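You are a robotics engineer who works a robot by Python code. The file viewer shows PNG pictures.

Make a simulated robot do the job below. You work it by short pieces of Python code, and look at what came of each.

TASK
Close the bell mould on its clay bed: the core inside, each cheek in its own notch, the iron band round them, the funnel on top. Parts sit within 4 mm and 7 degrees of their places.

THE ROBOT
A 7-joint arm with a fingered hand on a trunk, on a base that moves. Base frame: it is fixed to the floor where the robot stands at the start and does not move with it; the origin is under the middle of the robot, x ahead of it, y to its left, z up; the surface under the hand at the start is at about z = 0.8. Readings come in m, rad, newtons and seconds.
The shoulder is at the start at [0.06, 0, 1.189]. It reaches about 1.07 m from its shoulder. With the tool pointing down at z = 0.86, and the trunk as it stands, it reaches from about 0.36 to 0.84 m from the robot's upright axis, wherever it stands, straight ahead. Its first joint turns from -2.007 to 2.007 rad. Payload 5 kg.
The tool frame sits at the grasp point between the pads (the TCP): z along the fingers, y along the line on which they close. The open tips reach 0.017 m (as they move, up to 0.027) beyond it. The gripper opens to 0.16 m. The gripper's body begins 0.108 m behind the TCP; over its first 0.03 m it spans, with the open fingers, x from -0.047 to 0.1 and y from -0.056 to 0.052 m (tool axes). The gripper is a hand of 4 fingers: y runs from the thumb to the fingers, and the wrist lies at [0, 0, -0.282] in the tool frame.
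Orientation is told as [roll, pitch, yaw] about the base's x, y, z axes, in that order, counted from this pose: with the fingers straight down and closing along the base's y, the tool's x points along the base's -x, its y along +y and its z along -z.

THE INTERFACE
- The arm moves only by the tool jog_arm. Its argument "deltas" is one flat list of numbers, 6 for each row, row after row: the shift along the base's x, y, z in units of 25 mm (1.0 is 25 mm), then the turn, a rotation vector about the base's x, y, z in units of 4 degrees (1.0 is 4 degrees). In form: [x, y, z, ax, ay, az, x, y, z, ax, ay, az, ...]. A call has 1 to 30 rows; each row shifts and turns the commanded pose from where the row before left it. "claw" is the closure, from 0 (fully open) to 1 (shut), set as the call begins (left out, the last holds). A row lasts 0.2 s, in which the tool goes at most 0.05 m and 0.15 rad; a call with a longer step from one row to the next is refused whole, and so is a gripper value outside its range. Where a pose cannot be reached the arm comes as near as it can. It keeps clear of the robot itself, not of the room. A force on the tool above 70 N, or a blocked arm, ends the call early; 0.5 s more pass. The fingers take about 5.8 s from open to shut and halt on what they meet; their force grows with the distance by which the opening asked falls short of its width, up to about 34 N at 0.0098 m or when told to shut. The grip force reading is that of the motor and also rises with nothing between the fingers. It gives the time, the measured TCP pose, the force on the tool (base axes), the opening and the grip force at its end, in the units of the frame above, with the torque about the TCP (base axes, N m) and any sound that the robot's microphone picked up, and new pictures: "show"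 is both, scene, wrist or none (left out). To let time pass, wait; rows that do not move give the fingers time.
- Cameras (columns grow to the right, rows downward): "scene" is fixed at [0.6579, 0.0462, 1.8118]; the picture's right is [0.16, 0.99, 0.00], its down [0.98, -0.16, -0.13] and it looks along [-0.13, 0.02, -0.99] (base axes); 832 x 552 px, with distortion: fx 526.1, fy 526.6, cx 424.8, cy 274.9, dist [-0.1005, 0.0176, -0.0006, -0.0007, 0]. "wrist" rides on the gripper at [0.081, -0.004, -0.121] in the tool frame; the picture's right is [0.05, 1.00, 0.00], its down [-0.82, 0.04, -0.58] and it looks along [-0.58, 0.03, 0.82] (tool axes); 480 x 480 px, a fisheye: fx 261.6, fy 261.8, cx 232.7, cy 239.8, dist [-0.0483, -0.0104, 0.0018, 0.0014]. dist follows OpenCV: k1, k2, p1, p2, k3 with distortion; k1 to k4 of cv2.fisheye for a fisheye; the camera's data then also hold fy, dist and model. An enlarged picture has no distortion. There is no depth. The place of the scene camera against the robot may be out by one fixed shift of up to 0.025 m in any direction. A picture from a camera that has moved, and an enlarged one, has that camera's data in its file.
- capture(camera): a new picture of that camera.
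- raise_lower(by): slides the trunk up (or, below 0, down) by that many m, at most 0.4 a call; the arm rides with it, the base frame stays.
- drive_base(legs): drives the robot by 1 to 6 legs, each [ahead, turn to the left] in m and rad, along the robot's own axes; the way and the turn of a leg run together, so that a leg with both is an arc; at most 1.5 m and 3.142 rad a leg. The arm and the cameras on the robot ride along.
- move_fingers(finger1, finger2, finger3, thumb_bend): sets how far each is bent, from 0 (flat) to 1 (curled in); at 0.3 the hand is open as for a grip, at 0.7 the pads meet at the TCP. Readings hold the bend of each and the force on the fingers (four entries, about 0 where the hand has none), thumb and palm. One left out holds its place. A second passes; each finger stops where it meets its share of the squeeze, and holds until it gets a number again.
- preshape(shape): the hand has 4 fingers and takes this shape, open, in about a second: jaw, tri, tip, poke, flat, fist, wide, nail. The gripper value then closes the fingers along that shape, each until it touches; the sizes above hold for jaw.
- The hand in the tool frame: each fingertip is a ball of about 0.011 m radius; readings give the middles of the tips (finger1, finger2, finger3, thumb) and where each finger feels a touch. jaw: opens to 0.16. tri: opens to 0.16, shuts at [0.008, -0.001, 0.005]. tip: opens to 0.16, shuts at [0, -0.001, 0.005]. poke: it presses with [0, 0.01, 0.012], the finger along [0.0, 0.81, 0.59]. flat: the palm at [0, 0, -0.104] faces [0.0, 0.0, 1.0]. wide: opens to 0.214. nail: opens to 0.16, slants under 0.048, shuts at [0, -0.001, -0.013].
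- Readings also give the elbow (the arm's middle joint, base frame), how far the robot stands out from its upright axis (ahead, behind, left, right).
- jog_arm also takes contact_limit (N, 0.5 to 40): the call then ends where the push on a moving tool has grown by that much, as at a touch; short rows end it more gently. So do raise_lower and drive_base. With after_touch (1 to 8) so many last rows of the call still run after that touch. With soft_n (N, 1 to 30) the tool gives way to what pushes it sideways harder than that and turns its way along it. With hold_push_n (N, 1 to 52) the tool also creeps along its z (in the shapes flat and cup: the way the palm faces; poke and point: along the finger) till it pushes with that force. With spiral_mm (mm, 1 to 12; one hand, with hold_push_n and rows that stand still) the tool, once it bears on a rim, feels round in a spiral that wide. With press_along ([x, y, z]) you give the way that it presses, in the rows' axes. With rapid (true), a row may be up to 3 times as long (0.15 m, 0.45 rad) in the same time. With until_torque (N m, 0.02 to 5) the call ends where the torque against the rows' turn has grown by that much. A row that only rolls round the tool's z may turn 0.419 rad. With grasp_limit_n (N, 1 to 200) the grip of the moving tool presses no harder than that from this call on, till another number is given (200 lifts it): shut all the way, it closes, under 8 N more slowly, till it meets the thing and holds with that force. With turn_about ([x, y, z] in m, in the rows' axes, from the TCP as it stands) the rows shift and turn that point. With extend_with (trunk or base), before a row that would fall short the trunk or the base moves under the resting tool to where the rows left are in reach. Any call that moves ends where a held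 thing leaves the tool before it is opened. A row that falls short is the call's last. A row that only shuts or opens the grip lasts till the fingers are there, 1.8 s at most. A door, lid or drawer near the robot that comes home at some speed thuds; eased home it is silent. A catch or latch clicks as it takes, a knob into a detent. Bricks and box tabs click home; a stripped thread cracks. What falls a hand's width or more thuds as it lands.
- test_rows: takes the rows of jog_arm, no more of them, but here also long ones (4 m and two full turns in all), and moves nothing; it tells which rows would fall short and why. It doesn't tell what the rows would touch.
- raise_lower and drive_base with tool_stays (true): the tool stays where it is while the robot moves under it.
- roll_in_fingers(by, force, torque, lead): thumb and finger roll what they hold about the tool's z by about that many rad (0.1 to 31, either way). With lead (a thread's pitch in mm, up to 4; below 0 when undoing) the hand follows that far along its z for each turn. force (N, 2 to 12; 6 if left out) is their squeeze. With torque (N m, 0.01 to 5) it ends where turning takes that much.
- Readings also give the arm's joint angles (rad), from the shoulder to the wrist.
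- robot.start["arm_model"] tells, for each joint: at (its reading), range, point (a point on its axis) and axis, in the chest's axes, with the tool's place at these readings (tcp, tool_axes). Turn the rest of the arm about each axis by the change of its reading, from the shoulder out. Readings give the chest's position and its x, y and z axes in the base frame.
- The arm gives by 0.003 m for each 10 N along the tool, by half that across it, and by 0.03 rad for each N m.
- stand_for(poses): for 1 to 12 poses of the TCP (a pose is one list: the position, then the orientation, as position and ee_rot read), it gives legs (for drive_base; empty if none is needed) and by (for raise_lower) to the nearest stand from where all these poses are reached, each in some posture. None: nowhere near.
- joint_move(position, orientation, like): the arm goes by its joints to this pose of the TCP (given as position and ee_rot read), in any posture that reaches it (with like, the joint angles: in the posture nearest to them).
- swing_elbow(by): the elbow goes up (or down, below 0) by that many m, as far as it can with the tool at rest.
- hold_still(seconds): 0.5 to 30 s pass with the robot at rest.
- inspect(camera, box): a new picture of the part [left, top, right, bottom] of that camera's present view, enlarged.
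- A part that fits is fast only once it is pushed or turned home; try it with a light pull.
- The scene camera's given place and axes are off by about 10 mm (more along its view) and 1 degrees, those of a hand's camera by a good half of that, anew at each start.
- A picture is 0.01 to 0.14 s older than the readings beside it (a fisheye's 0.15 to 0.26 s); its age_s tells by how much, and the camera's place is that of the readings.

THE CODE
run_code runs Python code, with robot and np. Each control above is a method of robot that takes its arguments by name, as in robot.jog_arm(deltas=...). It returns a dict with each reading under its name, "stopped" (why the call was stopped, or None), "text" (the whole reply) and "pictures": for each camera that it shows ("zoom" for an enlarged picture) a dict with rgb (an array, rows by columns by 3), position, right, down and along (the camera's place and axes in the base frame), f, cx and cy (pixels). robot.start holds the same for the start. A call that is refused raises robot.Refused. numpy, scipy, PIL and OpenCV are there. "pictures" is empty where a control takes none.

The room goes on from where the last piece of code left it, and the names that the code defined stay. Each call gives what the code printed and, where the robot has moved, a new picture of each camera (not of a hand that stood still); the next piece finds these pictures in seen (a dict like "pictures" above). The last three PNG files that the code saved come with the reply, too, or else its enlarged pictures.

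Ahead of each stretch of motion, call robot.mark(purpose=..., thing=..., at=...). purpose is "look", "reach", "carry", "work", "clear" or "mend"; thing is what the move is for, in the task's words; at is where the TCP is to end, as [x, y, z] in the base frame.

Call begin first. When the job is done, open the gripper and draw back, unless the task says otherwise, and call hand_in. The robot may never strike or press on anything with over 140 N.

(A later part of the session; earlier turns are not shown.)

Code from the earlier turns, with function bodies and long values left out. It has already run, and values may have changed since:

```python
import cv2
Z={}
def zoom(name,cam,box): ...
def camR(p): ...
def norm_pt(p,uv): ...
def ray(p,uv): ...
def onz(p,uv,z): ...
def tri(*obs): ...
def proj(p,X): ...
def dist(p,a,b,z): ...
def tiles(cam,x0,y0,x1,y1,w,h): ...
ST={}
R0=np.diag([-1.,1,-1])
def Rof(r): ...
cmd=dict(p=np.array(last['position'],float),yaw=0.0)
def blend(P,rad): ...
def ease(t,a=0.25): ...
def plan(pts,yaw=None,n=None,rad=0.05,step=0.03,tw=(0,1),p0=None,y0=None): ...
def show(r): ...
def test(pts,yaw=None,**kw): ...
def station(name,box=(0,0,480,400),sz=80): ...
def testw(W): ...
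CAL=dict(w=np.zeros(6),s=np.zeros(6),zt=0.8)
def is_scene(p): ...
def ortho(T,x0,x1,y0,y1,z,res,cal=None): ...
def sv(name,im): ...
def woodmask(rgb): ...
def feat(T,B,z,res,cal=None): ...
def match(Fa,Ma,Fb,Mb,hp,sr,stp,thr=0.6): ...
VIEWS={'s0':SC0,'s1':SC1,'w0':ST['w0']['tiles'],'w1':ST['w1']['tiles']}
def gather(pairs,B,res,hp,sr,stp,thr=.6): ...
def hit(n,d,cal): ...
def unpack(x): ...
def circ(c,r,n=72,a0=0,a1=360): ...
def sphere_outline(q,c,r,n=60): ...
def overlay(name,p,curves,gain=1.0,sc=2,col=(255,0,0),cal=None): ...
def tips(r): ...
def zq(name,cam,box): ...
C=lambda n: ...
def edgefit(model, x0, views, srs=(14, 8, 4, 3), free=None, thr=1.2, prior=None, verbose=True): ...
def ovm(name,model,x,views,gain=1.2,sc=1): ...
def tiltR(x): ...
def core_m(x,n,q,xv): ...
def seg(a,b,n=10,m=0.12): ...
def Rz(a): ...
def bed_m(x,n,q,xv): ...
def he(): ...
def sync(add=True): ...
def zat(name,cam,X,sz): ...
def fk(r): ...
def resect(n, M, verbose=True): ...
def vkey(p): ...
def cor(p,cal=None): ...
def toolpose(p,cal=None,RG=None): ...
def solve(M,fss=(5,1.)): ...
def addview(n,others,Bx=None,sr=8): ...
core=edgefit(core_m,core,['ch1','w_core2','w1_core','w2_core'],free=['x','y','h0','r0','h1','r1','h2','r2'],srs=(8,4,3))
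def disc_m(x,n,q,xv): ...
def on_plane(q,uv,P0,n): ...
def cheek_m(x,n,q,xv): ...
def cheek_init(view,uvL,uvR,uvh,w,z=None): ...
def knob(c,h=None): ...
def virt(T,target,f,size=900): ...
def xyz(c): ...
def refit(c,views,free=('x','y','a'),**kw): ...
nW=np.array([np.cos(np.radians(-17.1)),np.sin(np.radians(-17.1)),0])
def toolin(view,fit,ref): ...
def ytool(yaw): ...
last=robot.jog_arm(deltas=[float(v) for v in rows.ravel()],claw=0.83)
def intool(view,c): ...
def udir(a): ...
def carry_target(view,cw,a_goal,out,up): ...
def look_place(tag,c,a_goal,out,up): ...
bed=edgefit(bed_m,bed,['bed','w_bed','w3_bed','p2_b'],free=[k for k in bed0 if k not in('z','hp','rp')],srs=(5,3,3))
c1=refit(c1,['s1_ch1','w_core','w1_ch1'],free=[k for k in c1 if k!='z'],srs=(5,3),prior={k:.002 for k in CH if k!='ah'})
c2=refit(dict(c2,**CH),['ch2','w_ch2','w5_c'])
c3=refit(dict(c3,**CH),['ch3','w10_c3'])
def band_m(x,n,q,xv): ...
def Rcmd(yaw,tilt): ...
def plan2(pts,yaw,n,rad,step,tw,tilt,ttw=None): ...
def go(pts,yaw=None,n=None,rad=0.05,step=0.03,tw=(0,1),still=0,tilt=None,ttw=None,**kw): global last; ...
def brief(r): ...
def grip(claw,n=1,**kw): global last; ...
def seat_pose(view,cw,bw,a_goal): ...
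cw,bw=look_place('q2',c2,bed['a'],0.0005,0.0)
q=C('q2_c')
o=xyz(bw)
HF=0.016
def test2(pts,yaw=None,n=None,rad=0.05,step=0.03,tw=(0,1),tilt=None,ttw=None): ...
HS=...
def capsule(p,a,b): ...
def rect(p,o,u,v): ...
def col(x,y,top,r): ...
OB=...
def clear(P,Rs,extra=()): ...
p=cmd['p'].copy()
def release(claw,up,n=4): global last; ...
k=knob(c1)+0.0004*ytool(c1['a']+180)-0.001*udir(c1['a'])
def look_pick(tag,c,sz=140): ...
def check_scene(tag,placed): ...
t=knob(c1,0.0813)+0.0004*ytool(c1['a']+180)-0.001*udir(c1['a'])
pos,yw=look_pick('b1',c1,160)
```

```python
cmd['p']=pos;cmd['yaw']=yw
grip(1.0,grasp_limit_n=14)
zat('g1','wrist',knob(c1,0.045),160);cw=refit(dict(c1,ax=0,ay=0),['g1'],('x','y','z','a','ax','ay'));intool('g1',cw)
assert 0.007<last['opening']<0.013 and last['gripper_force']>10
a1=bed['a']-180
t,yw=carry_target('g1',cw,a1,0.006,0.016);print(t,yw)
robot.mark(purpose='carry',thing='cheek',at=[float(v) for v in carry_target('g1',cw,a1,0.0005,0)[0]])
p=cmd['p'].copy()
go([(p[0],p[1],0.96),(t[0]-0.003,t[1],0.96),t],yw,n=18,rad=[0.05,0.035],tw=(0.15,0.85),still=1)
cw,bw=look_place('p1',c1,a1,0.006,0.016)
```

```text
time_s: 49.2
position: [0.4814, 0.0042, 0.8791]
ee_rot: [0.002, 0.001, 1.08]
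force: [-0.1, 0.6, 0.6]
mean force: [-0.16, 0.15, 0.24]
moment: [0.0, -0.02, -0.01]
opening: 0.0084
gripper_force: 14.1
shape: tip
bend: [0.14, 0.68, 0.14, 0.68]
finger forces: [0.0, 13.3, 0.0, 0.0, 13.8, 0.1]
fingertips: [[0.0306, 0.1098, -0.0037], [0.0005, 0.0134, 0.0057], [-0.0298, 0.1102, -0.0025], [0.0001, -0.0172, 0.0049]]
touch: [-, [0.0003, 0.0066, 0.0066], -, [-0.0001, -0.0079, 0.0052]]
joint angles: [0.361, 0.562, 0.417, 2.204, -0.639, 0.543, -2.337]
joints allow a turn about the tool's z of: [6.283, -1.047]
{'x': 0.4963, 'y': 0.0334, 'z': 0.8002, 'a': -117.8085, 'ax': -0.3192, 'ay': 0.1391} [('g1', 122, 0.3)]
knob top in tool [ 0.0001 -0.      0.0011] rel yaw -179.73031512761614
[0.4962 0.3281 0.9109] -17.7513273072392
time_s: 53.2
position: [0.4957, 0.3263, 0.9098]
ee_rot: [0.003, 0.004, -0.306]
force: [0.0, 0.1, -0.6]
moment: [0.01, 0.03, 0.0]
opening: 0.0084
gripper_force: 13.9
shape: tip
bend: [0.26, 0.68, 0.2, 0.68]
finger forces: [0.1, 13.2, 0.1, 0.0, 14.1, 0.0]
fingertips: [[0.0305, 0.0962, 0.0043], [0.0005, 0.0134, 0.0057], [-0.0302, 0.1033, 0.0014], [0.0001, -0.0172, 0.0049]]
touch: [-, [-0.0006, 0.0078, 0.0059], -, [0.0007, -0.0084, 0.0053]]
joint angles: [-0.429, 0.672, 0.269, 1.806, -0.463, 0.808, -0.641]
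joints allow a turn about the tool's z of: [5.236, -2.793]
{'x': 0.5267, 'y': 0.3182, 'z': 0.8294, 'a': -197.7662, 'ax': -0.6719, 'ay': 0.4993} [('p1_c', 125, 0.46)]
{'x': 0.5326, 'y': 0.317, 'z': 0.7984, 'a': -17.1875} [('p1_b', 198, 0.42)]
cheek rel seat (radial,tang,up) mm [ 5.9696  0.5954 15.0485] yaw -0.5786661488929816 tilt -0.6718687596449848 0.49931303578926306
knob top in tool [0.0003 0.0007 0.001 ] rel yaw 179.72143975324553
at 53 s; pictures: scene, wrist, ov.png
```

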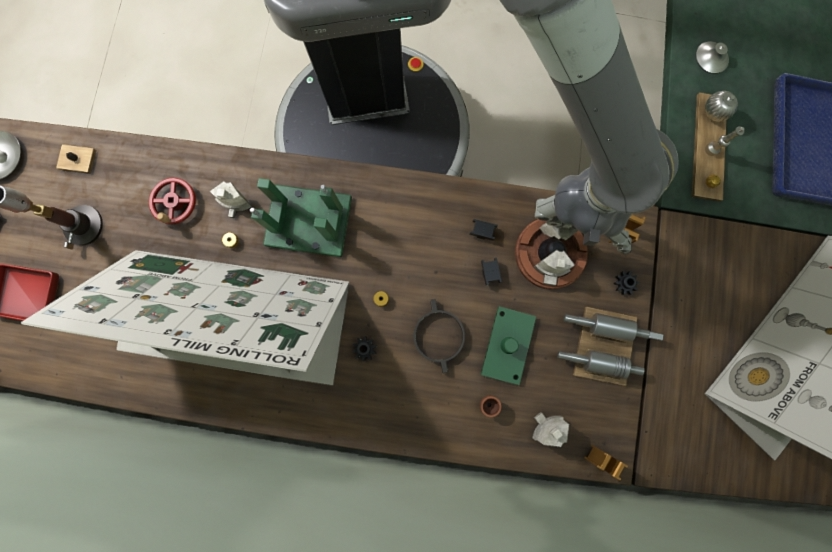

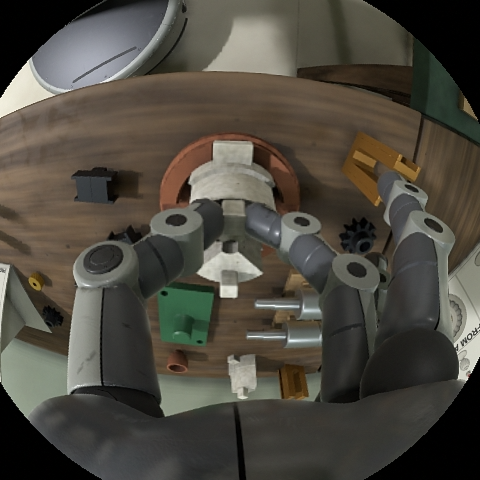

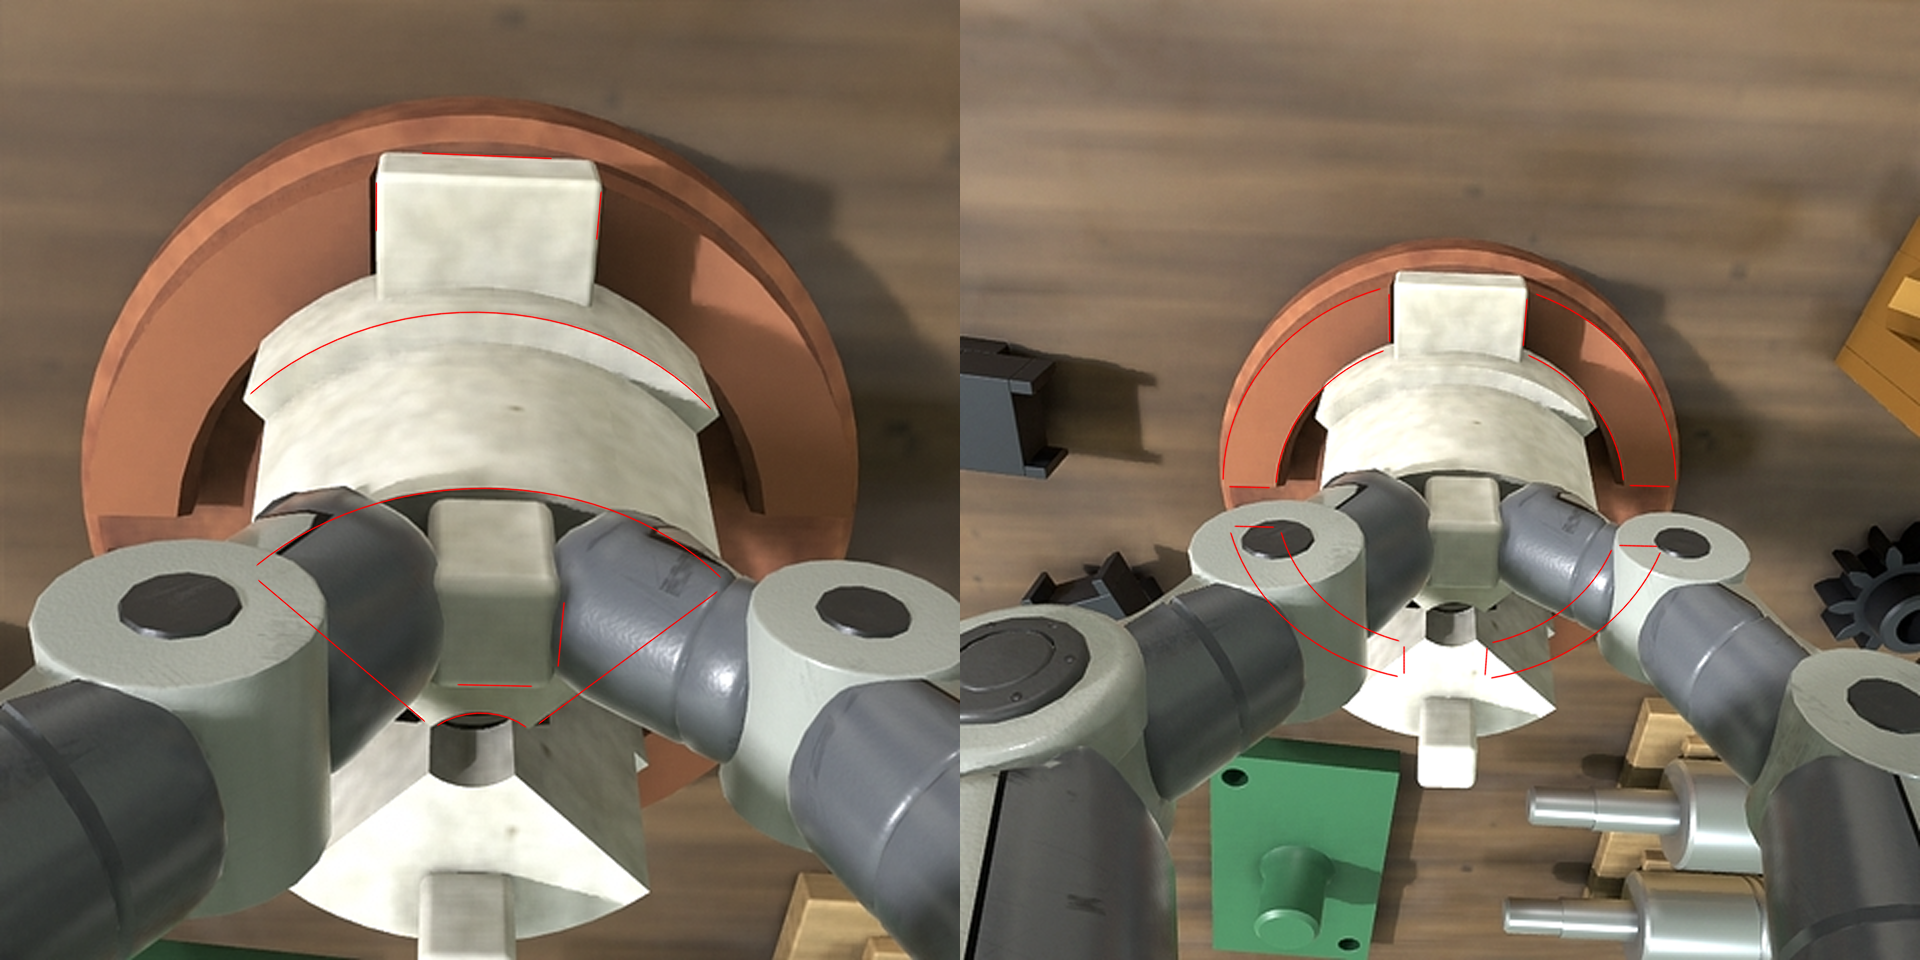

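```python
def hand_caps(r):
    T=np.array(r['fingertips']);f,t=T[1],T[3]
    kf=(f[1]-0.024);kt=(-t[1]-0.026)
    fd=np.array([0,.0402+.8*kf,-.0152]);fm=np.array([0,.0534+.47*kf,-.054]);td=np.array([0,-.0359-.8*kt,-.0213]);tm=np.array([0,-.0583-.47*kt,-.055])
    ex=np.array([.008,0,0])
    return [(f,fd,.0135),(fd,fm,.015),(fd-ex,fd+ex,.0145),(fm-ex,fm+ex,.018),(t,td,.0155),(td,tm,.017),(td-ex,td+ex,.0175),(tm-ex,tm+ex,.02),(fm,np.array([0,.04,-.1]),.02),(tm,np.array([0,-.04,-.1]),.021)]
ZR={}
def masked(model,extra=None):
    def m(x,n,q,xv):
        cur=model(x,n,q,xv)
        if n==0 or is_scene(Z[n]): return cur
        key=(n,id(Z[n]),tuple(xv.values()))
        if m.key.get(n)!=key:
            pos,Rt=toolpose(Z[n]);o=Rt.T@(q['position']-pos);K=[]
            for Cv in model(xv,n,q,xv):
                D=(Cv-q['position'])@Rt;D/=np.linalg.norm(D,axis=1,keepdims=True);k=np.ones(len(D),bool)
                for a,b,r in hand_caps(ZR.get(n,last)):
                    for s in np.linspace(0,1,7):
                        c=a+(b-a)*s-o;k&=np.linalg.norm(np.cross(D,c),axis=1)>r
                if extra: k&=extra(n,q,Cv)
                K.append(k)
            m.key[n]=key;m.K[n]=K
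        out=[]
        for Cv,k in zip(cur,m.K[n]):
            idx=np.flatnonzero(k)
            for run in np.split(idx,np.flatnonzero(np.diff(idx)>1)+1):
                if len(run)>1: out.append(Cv[run])
        return out
    m.key={};m.K={};return m
def clay(n,q,Cv):
    f=cv2.GaussianBlur(Z[n]['rgb'],(0,0),1).astype(float)+1
    mk=cv2.erode((f[...,0]/f[...,2]>1.35).astype(np.uint8),np.ones((9,9),np.uint8))
    uv=np.clip(np.round(proj(q,Cv)).astype(int),0,479);return mk[uv[:,1],uv[:,0]]>0
def cheek_m2(x,n,q,xv):
    out=cheek_m(x,n,q,xv);o=xyz(x);R=tiltR(x)@Rz(x['a']);cl=(tiltR(xv)@Rz(xv['a'])).T@(q['position']-xyz(xv));A=x['ah'];ex=[]
    P=lambda r,a,z:[r*np.cos(np.radians(a)),r*np.sin(np.radians(a)),z]
    for s in(-1,1):
        if cl@P(1,s*135,0)<=0.01 and cl@P(1,s*45,0)>0.06:
            ex+=[seg(P(x['rt'],s*A,x['H']),P(x['rm'],s*A,x['hl']),12),seg(P(x['rl'],s*A,x['hl']),P(x['rb'],s*A,0),8),seg(P(x['rm'],s*A,x['hl']),P(x['rl'],s*A,x['hl']),6,.2)]
            if cl@P(1,s*25,0)>0.06: ex.append(circ([0,0,0],x['rb'],12,s*25,s*43))
    return out+[o+c@R.T for c in ex]
cheek_mm=masked(cheek_m2);bed_mm=masked(bed_m,clay)
def refit(c,views,free=('x','y','a'),**kw): return edgefit(cheek_mm,dict(c,z=CAL['zt']) if 'z' not in free else c,views,free=list(free),**kw)
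def look_place(tag,c,a_goal,out,up):
    X=xyz(bed)+udir(a_goal)*out+[0,0,HF+up]
    c0=dict(c,x=X[0],y=X[1],z=X[2],a=a_goal,ax=0,ay=0)
    zat(tag+'_c','wrist',knob(c0,0.05),160);zat(tag+'_b','wrist',xyz(bed)+[0,0,0.03],190)
    cw=refit(c0,[tag+'_c'],('x','y','z','a','ax','ay'),srs=(16,12,8,4,3))
    bw=edgefit(bed_mm,dict(bed,pin=0),[tag+'_b'],free=['x','y','z','a'],srs=(8,5,3,2),thr=0.7)
    print('cheek rel seat (radial,tang,up) mm',Rz(a_goal).T@(xyz(cw)-xyz(bw)-[0,0,HF])*1000,'yaw',cw['a']-a_goal-(bw['a']-bed['a']),'tilt',cw['ax'],cw['ay'])
    intool(tag+'_c',cw)
    sv('ov',np.concatenate([overlay(None,Z[tag+'_c'],cheek_mm(cw,tag+'_c',C(tag+'_c'),cw),1.,2),overlay(None,Z[tag+'_b'],bed_mm(bw,tag+'_b',C(tag+'_b'),bw),1.1,2,col=(0,255,255))],1))
    return cw,bw
cw,bw=look_place('p1',c1,a1,0.006,0.015)
```

```text
{'x': 0.5268, 'y': 0.3188, 'z': 0.8296, 'a': -197.3465, 'ax': 0.0483, 'ay': 0.312} [('p1_c', 137, 0.19)]
{'x': 0.5328, 'y': 0.3171, 'z': 0.798, 'a': -17.2381} [('p1_b', 71, 0.12)]
cheek rel seat (radial,tang,up) mm [ 6.2529  0.2144 15.5297] yaw -0.10843735688867184 tilt 0.048348823414185026 0.312026245162568
knob top in tool [ 0.0003 -0.0001  0.0009] rel yaw -179.85887838988762
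at 53 s; pictures: ov.png
```

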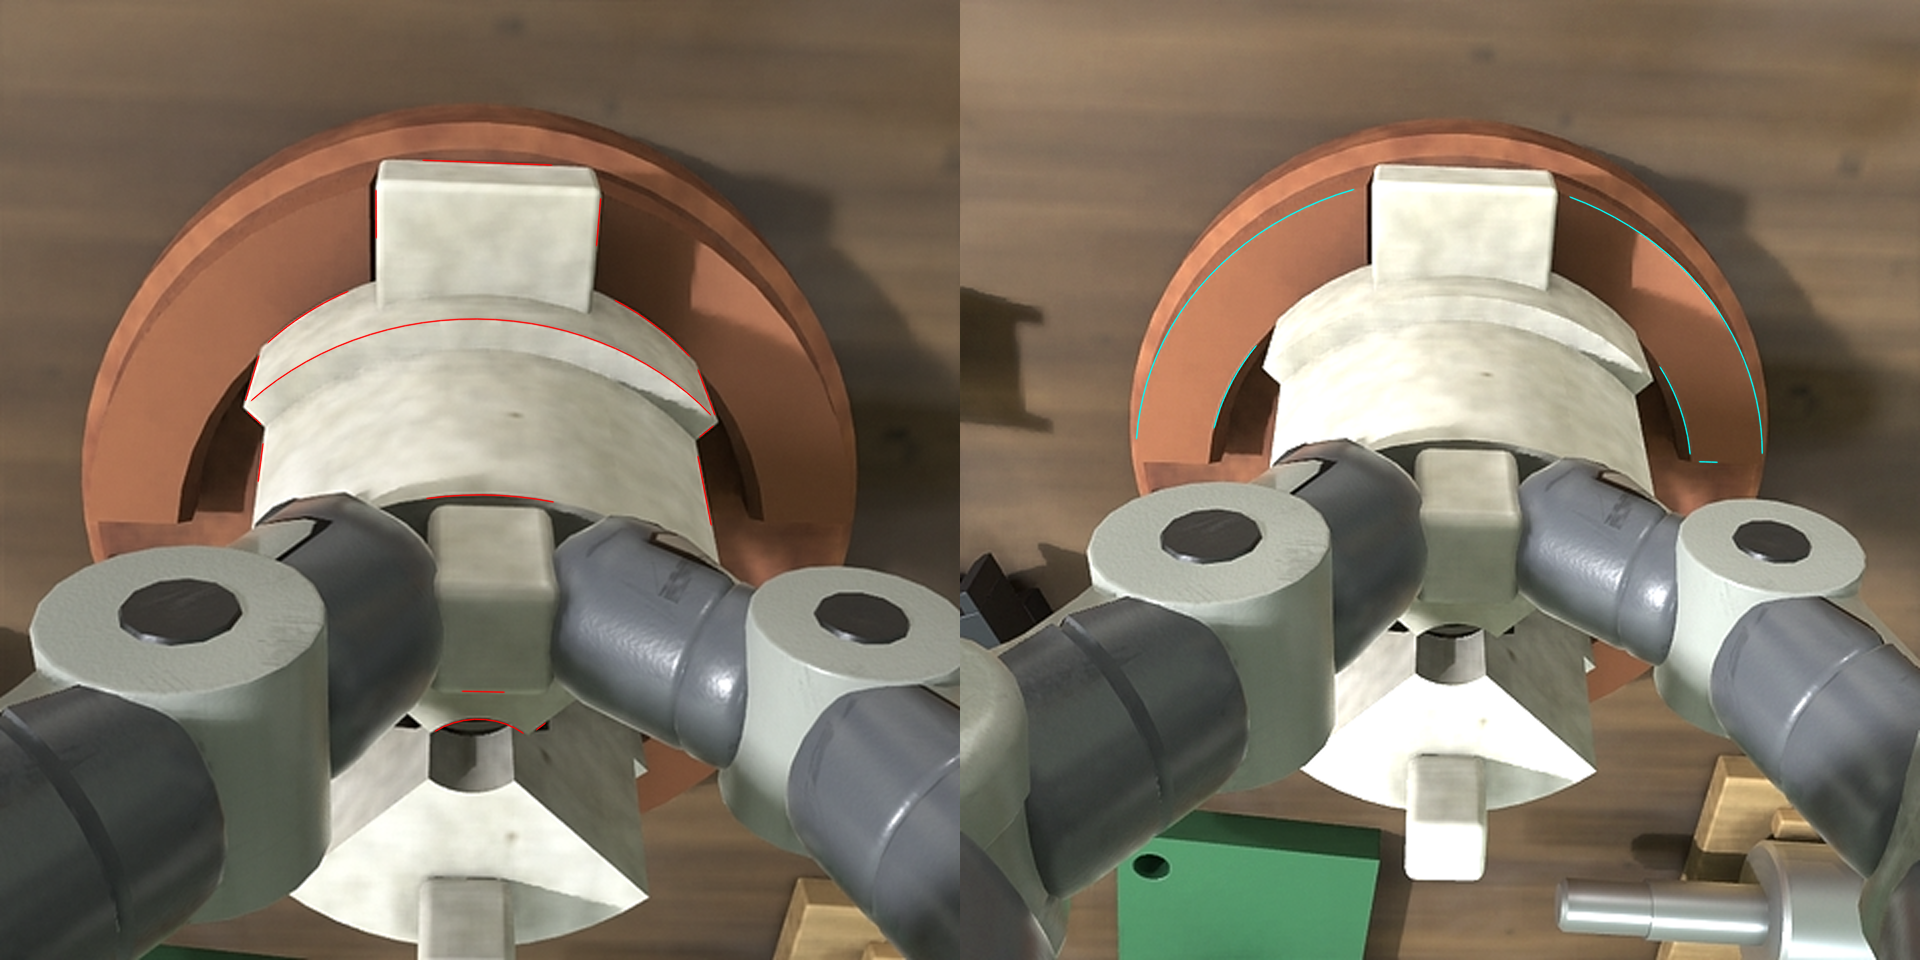

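```python
S,yw,tl=seat_pose('p1_c',cw,bw,a1);u=udir(a1);print(cmd,S,yw,tl)
go([S+0.0008*u+[0,0,0.0105],S+0.0006*u+[0,0,-0.0007]],yw,n=7,rad=0.003,tw=(0,0.45),tilt=tl,contact_limit=8,still=2)
cw,bw=look_place('q1',c1,a1,0.0005,0.0)
```

```text
{'p': array([0.4965, 0.3279, 0.9104]), 'yaw': -17.7513273072392, 'tilt': array([0., 0.])} [0.5021 0.3263 0.8947] -17.642889950350543 [-0.0483 -0.312 ]
time_s: 55.2
position: [0.5006, 0.3258, 0.8953]
ee_rot: [0.004, -0.005, -0.305]
force: [-1.0, -0.9, 3.5]
mean force: [-0.29, -0.43, 3.28]
moment: [-0.07, 0.04, 0.0]
opening: 0.0083
gripper_force: 14.0
shape: tip
bend: [0.26, 0.68, 0.2, 0.68]
finger forces: [0.0, 13.7, 0.0, 0.1, 17.6, 0.1]
fingertips: [[0.0305, 0.0962, 0.0043], [0.0005, 0.0134, 0.0057], [-0.0302, 0.1033, 0.0014], [0.0001, -0.0172, 0.0049]]
touch: [-, [0.0, 0.0063, 0.0061], -, [0.0004, -0.0098, 0.0074]]
joint angles: [-0.436, 0.702, 0.255, 1.799, -0.469, 0.777, -0.623]
joints allow a turn about the tool's z of: [5.236, -2.793]
{'x': 0.5317, 'y': 0.3171, 'z': 0.8173, 'a': -197.4636, 'ax': -0.0041, 'ay': 0.0025} [('q1_c', 137, 0.29)]
{'x': 0.5324, 'y': 0.3165, 'z': 0.8012, 'a': -17.4011} [('q1_b', 89, 0.09)]
cheek rel seat (radial,tang,up) mm [ 0.9123 -0.3544  0.0729] yaw -0.06256561770336333 tilt -0.004139564602285789 0.002502094563001952
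knob top in tool [0.0003 0.0001 0.0006] rel yaw -179.9528138685027
at 55 s; pictures: scene, wrist, ov.png
```

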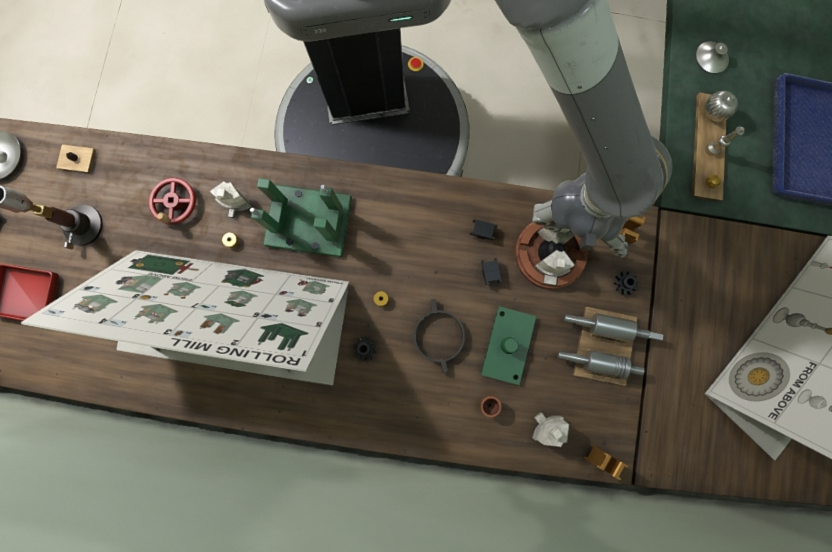

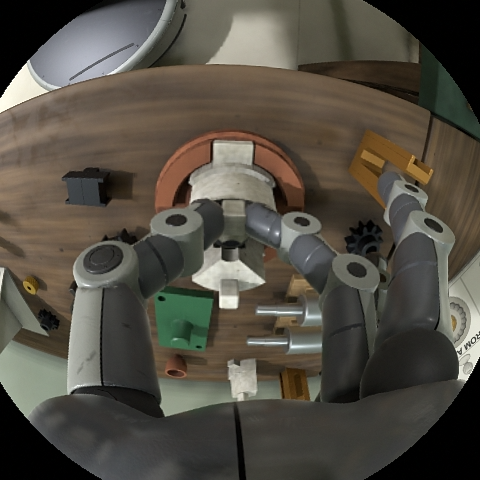

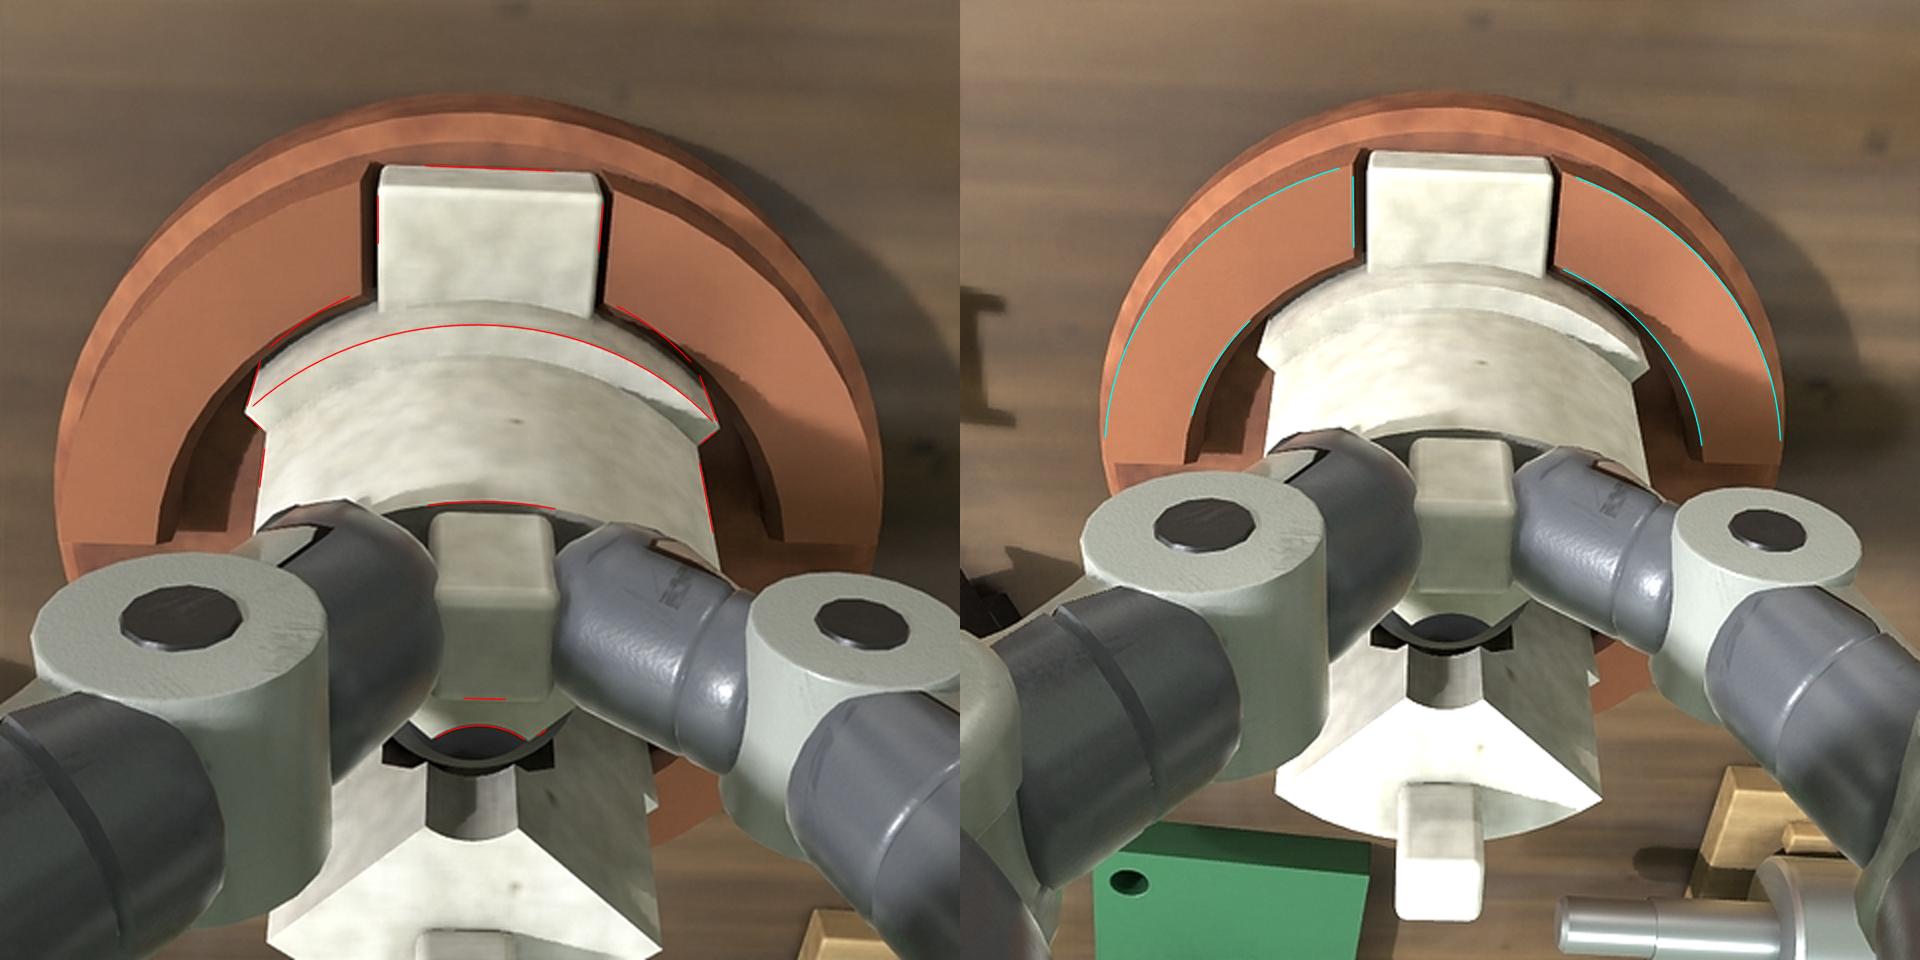

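```python
cmd['p']=toolpose(Z['q1_c'])[0]+xyz(bed)-xyz(bw)+[0,0,-0.001];p=cmd['p'].copy();print(p)
y3=c3['a']+180
for th in (9,10,11,12,14):
    tl3=(-th*ytool(y3))[:2];zt_=(Rcmd(y3,tl3).as_matrix()@R0)[:,2]
    t=knob(c3,0.0817)+0.0004*ytool(y3)-0.005*zt_*[1,1,0]
    print(th,zt_,t)
    test2([(p[0],p[1],0.95),(t[0]-0.005,t[1],0.95),t],y3,n=17,rad=[0.03,0.03],tw=(0.12,0.85),tilt=tl3)
```

```text
[0.5014 0.3268 0.8935]
9 [ 0.1381  0.0736 -0.9877] [0.8495 0.2509 0.8816]
17 rows, max step 0.03567373030362544 4.684966095037166
every row is in reach
fingertips at the last pose, as now bent (base frame): [[0.778, 0.321, 0.873], [0.843, 0.263, 0.875], [0.827, 0.355, 0.885], [0.858, 0.235, 0.877]]
[('orangeA', (-0.002, 0, (0.03, 0.095, 0.006))), ('rollers', (0.028, 17, (0.03, 0.125, -0.015))), ('orangeB', (0.039, 17, (-0.03, 0.095, 0.006))), ('wall', (0.044, 17, (0, -0.061, -0.056))), ('sign', (0.305, 9, (0, -0.061, -0.056)))]
10 [ 0.1532  0.0817 -0.9848] [0.8494 0.2508 0.8816]
17 rows, max step 0.03566859818903838 4.704776179595747
every row is in reach
fingertips at the last pose, as now bent (base frame): [[0.778, 0.321, 0.872], [0.843, 0.263, 0.875], [0.827, 0.355, 0.885], [0.858, 0.235, 0.877]]
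[('orangeA', (-0.002, 0, (0.03, 0.095, 0.006))), ('rollers', (0.027, 17, (0.03, 0.125, -0.015))), ('orangeB', (0.039, 17, (-0.03, 0.095, 0.006))), ('wall', (0.045, 17, (0, -0.061, -0.056))), ('sign', (0.301, 17, (0, 0, -0.29)))]
11 [ 0.1684  0.0897 -0.9816] [0.8493 0.2508 0.8816]
17 rows, max step 0.03566348253752678 4.7266491228351555
every row is in reach
fingertips at the last pose, as now bent (base frame): [[0.778, 0.321, 0.872], [0.843, 0.263, 0.875], [0.827, 0.355, 0.886], [0.858, 0.235, 0.877]]
[('orangeA', (-0.002, 0, (0.03, 0.095, 0.006))), ('rollers', (0.027, 17, (0.03, 0.125, -0.015))), ('orangeB', (0.039, 17, (-0.03, 0.095, 0.006))), ('wall', (0.045, 17, (0, -0.061, -0.056))), ('sign', (0.297, 17, (0, 0, -0.29)))]
12 [ 0.1835  0.0978 -0.9781] [0.8492 0.2507 0.8816]
17 rows, max step 0.03565838490103744 4.750556443683311
every row is in reach
fingertips at the last pose, as now bent (base frame): [[0.779, 0.321, 0.871], [0.844, 0.263, 0.875], [0.826, 0.355, 0.886], [0.858, 0.235, 0.877]]
[('orangeA', (-0.002, 0, (0.03, 0.095, 0.006))), ('rollers', (0.026, 17, (0.03, 0.125, -0.015))), ('orangeB', (0.04, 17, (-0.03, 0.095, 0.006))), ('wall', (0.046, 17, (0, -0.061, -0.056))), ('sign', (0.293, 17, (0, 0, -0.29)))]
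14 [ 0.2135  0.1138 -0.9703] [0.8491 0.2507 0.8816]
17 rows, max step 0.03564824984993923 4.804350204998178
every row is in reach
fingertips at the last pose, as now bent (base frame): [[0.779, 0.321, 0.87], [0.844, 0.263, 0.876], [0.826, 0.355, 0.888], [0.858, 0.235, 0.878]]
[('orangeA', (-0.002, 0, (0.03, 0.095, 0.006))), ('rollers', (0.025, 17, (0.03, 0.125, -0.015))), ('orangeB', (0.04, 17, (-0.03, 0.095, 0.006))), ('wall', (0.047, 17, (0, -0.061, -0.056))), ('sign', (0.286, 17, (0, 0, -0.29)))]
at 55 s; pictures: scene, wrist
```

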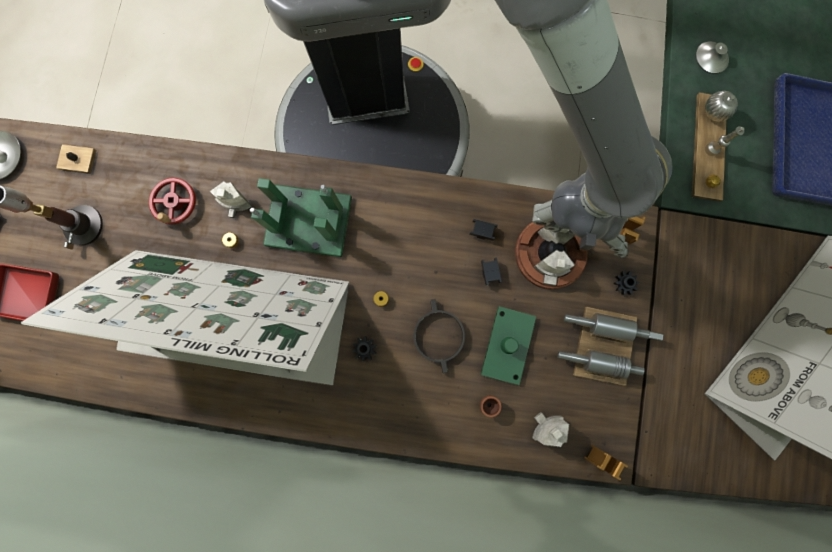

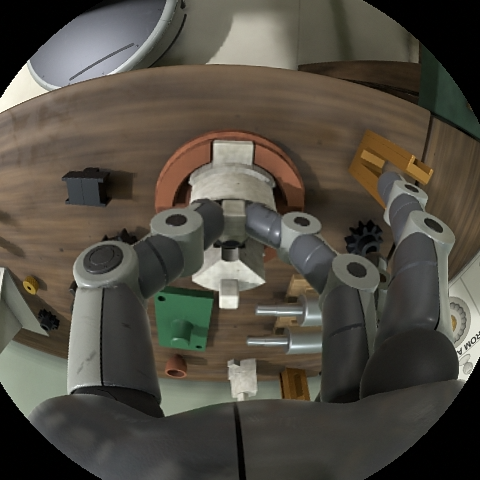

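```python
th=13;tl3=(-th*ytool(y3))[:2];zt3=(Rcmd(y3,tl3).as_matrix()@R0)[:,2]
t3=knob(c3,0.0818)+0.0002*ytool(y3)-0.005*zt3*[1,1,0]-0.0005*udir(c3['a'])
robot.mark(purpose='clear',thing='cheek',at=[float(p[0]),float(p[1]),0.93])
release(0.82,0.004)
robot.mark(purpose='reach',thing='cheek',at=[float(v) for v in t3])
go([(p[0],p[1],0.95),(t3[0]-0.003,t3[1],0.945),t3+[0,0,0.024]],y3,n=18,rad=[0.03,0.03],tw=(0.12,0.8),tilt=tl3,still=1)
check_scene('s7',[(c2,0),(c1,2)])
pos,yw=look_pick('a3',c3)
print(Rcmd(y3,tl3).as_euler('xyz',degrees=True))
```

```text
time_s: 56.5
position: [0.5019, 0.3263, 0.8978]
ee_rot: [0.004, -0.005, -0.305]
force: [0.0, -0.3, 0.4]
mean force: [0.36, -0.08, 0.04]
moment: [-0.05, -0.02, -0.02]
opening: 0.0291
gripper_force: 0.1
shape: tip
bend: [0.06, 0.63, 0.03, 0.63]
finger forces: [0.0, 0.1, 0.0, 0.0, 0.0, 0.0]
fingertips: [[0.0298, 0.1201, -0.0108], [-0.0005, 0.0251, 0.0064], [-0.0308, 0.1214, -0.0123], [0.0005, -0.0262, 0.0037]]
joint angles: [-0.435, 0.696, 0.257, 1.799, -0.469, 0.78, -0.627]
joints allow a turn about the tool's z of: [5.236, -2.793]
time_s: 60.6
position: [0.8497, 0.2494, 0.9063]
ee_rot: [0.0, -0.219, 0.488]
force: [0.4, -0.1, -0.5]
moment: [0.01, 0.0, -0.05]
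opening: 0.0293
gripper_force: 0.1
shape: tip
bend: [0.02, 0.63, 0.03, 0.63]
finger forces: [0.0, 0.0, 0.0, 0.0, 0.0, 0.0]
fingertips: [[0.0294, 0.1238, -0.0141], [-0.0005, 0.0251, 0.0064], [-0.0308, 0.1214, -0.0123], [0.0005, -0.0262, 0.0037]]
joint angles: [-0.18, 1.297, 0.382, 0.604, -0.709, 1.251, -2.009]
joints allow a turn about the tool's z of: [5.236, -1.047]
{'x': 0.5323, 'y': 0.3168, 'a': -17.4088} [('s7', 168, 0.14)]
notch 0 radial,tang mm [ 0.9038 -0.0596] yaw -0.9714496931540104
notch 2 radial,tang mm [0.8617 0.1201] yaw -0.0680180504653265
{'x': 0.8786, 'y': 0.2663, 'z': 0.7986, 'a': -151.9209} [('a3', 221, 0.19)]
knob top in tool [0.0069 0.0009 0.028 ] rel yaw -179.75944375443046
tool [0.8514 0.2504 0.9066] [ -0.0383 -12.4902  27.8139] cmd {'p': array([0.8497, 0.2508, 0.9057]), 'yaw': 28.054429851012628, 'tilt': array([  6.114 , -11.4725])}
[ -0.     -13.      28.0544]
at 61 s; pictures: scene, wrist, sc.png, ov.png
```

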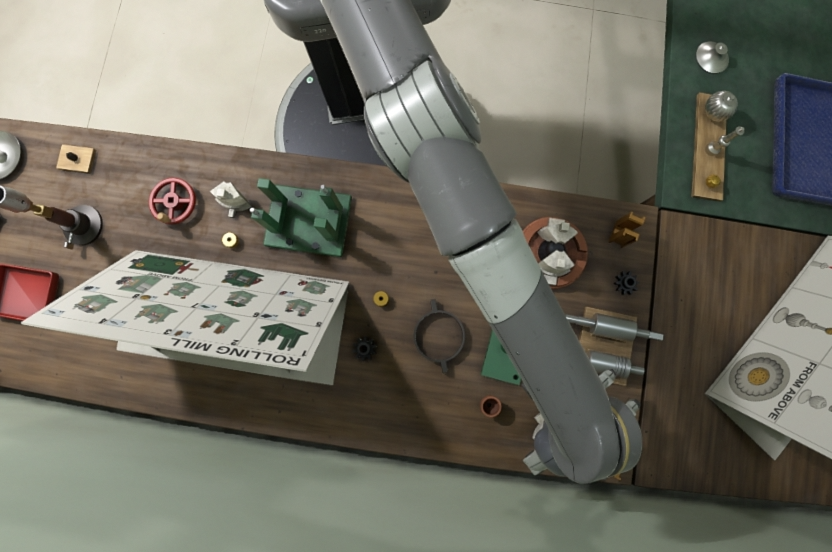

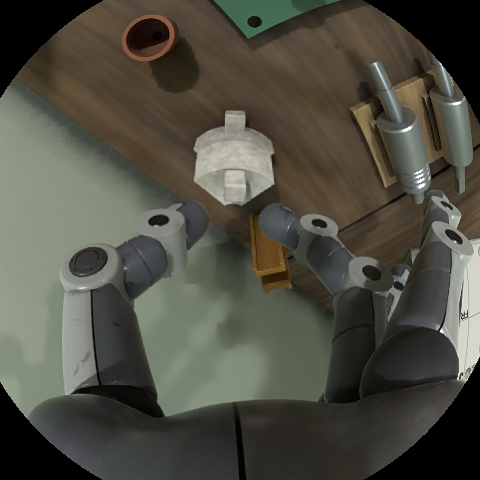

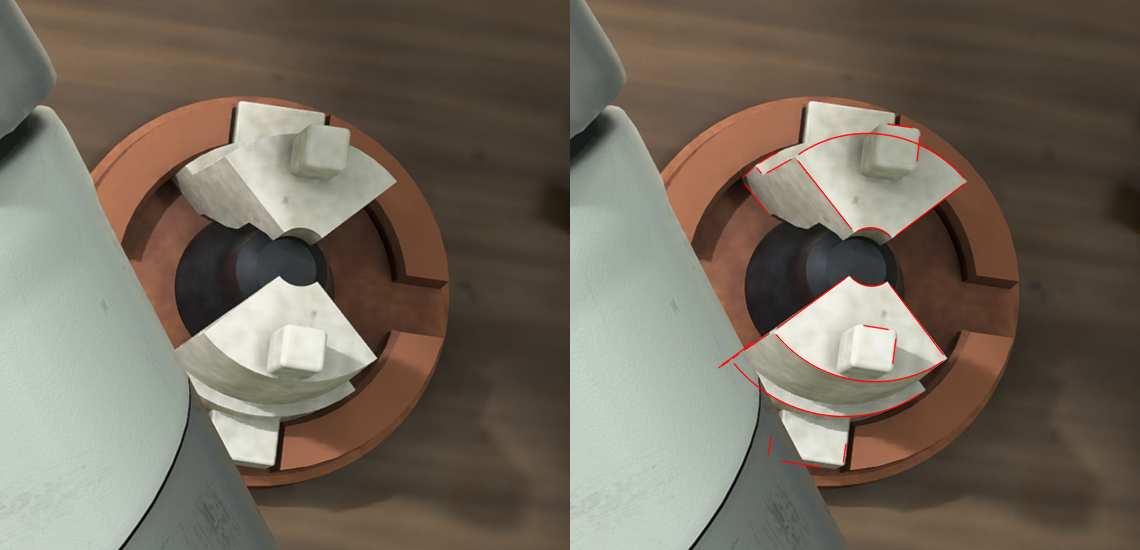

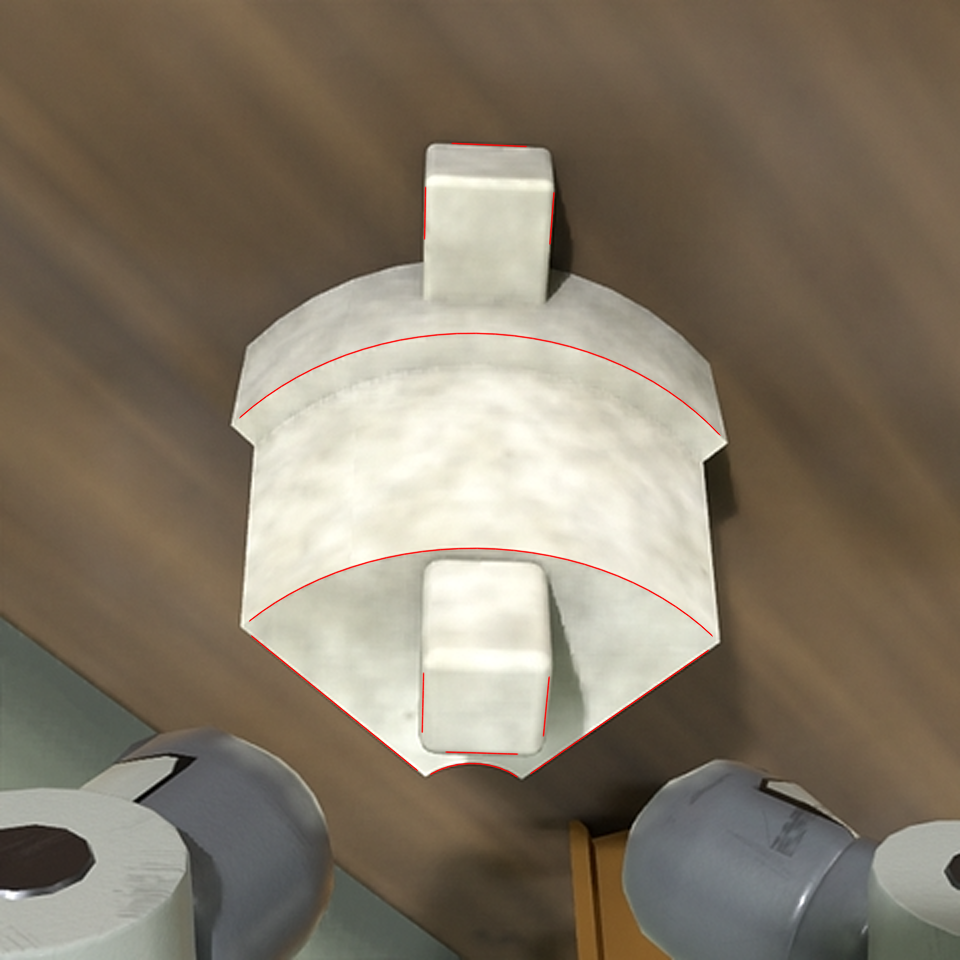

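```python
station('w11',box=(80,0,480,240));VIEWS['w11']=ST['w11']['tiles'];zq('w11_fun','wrist',[110,0,195,85])
cmd['p']=pos;cmd['yaw']=yw
go([t3+[0,0,0.008],t3],y3,n=5,rad=0.006,still=1)
pos,yw=look_pick('b3',c3,160);print(t3)
```

```text
cam in tool [ 0.0793 -0.003  -0.1195] [-0.5762  0.0291  0.8168] [0.0504 0.9987 0.0002]
time_s: 62.0
position: [0.8478, 0.2508, 0.8805]
ee_rot: [-0.005, -0.225, 0.495]
force: [1.0, -0.3, -0.6]
moment: [-0.01, 0.0, 0.01]
opening: 0.0293
gripper_force: 0.1
shape: tip
bend: [0.02, 0.63, 0.03, 0.63]
finger forces: [0.0, 0.0, 0.0, 0.1, 0.0, 0.0]
fingertips: [[0.0294, 0.1238, -0.0141], [-0.0005, 0.0251, 0.0064], [-0.0308, 0.1214, -0.0123], [0.0005, -0.0262, 0.0037]]
joint angles: [-0.175, 1.316, 0.384, 0.639, -0.702, 1.18, -1.983]
joints allow a turn about the tool's z of: [5.236, -1.047]
{'x': 0.878, 'y': 0.2671, 'z': 0.7996, 'a': -151.9511} [('b3', 169, 0.15)]
knob top in tool [-0.0001 -0.0008  0.0026] rel yaw 179.71458974016502
tool [0.8494 0.2513 0.8803] [ -0.3021 -12.9161  28.3398] cmd {'p': array([0.8497, 0.2508, 0.8817]), 'yaw': 28.054429851012628, 'tilt': array([  6.114 , -11.4725])}
[0.8497 0.2508 0.8817]
at 62 s; pictures: scene, wrist, ov.png
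```

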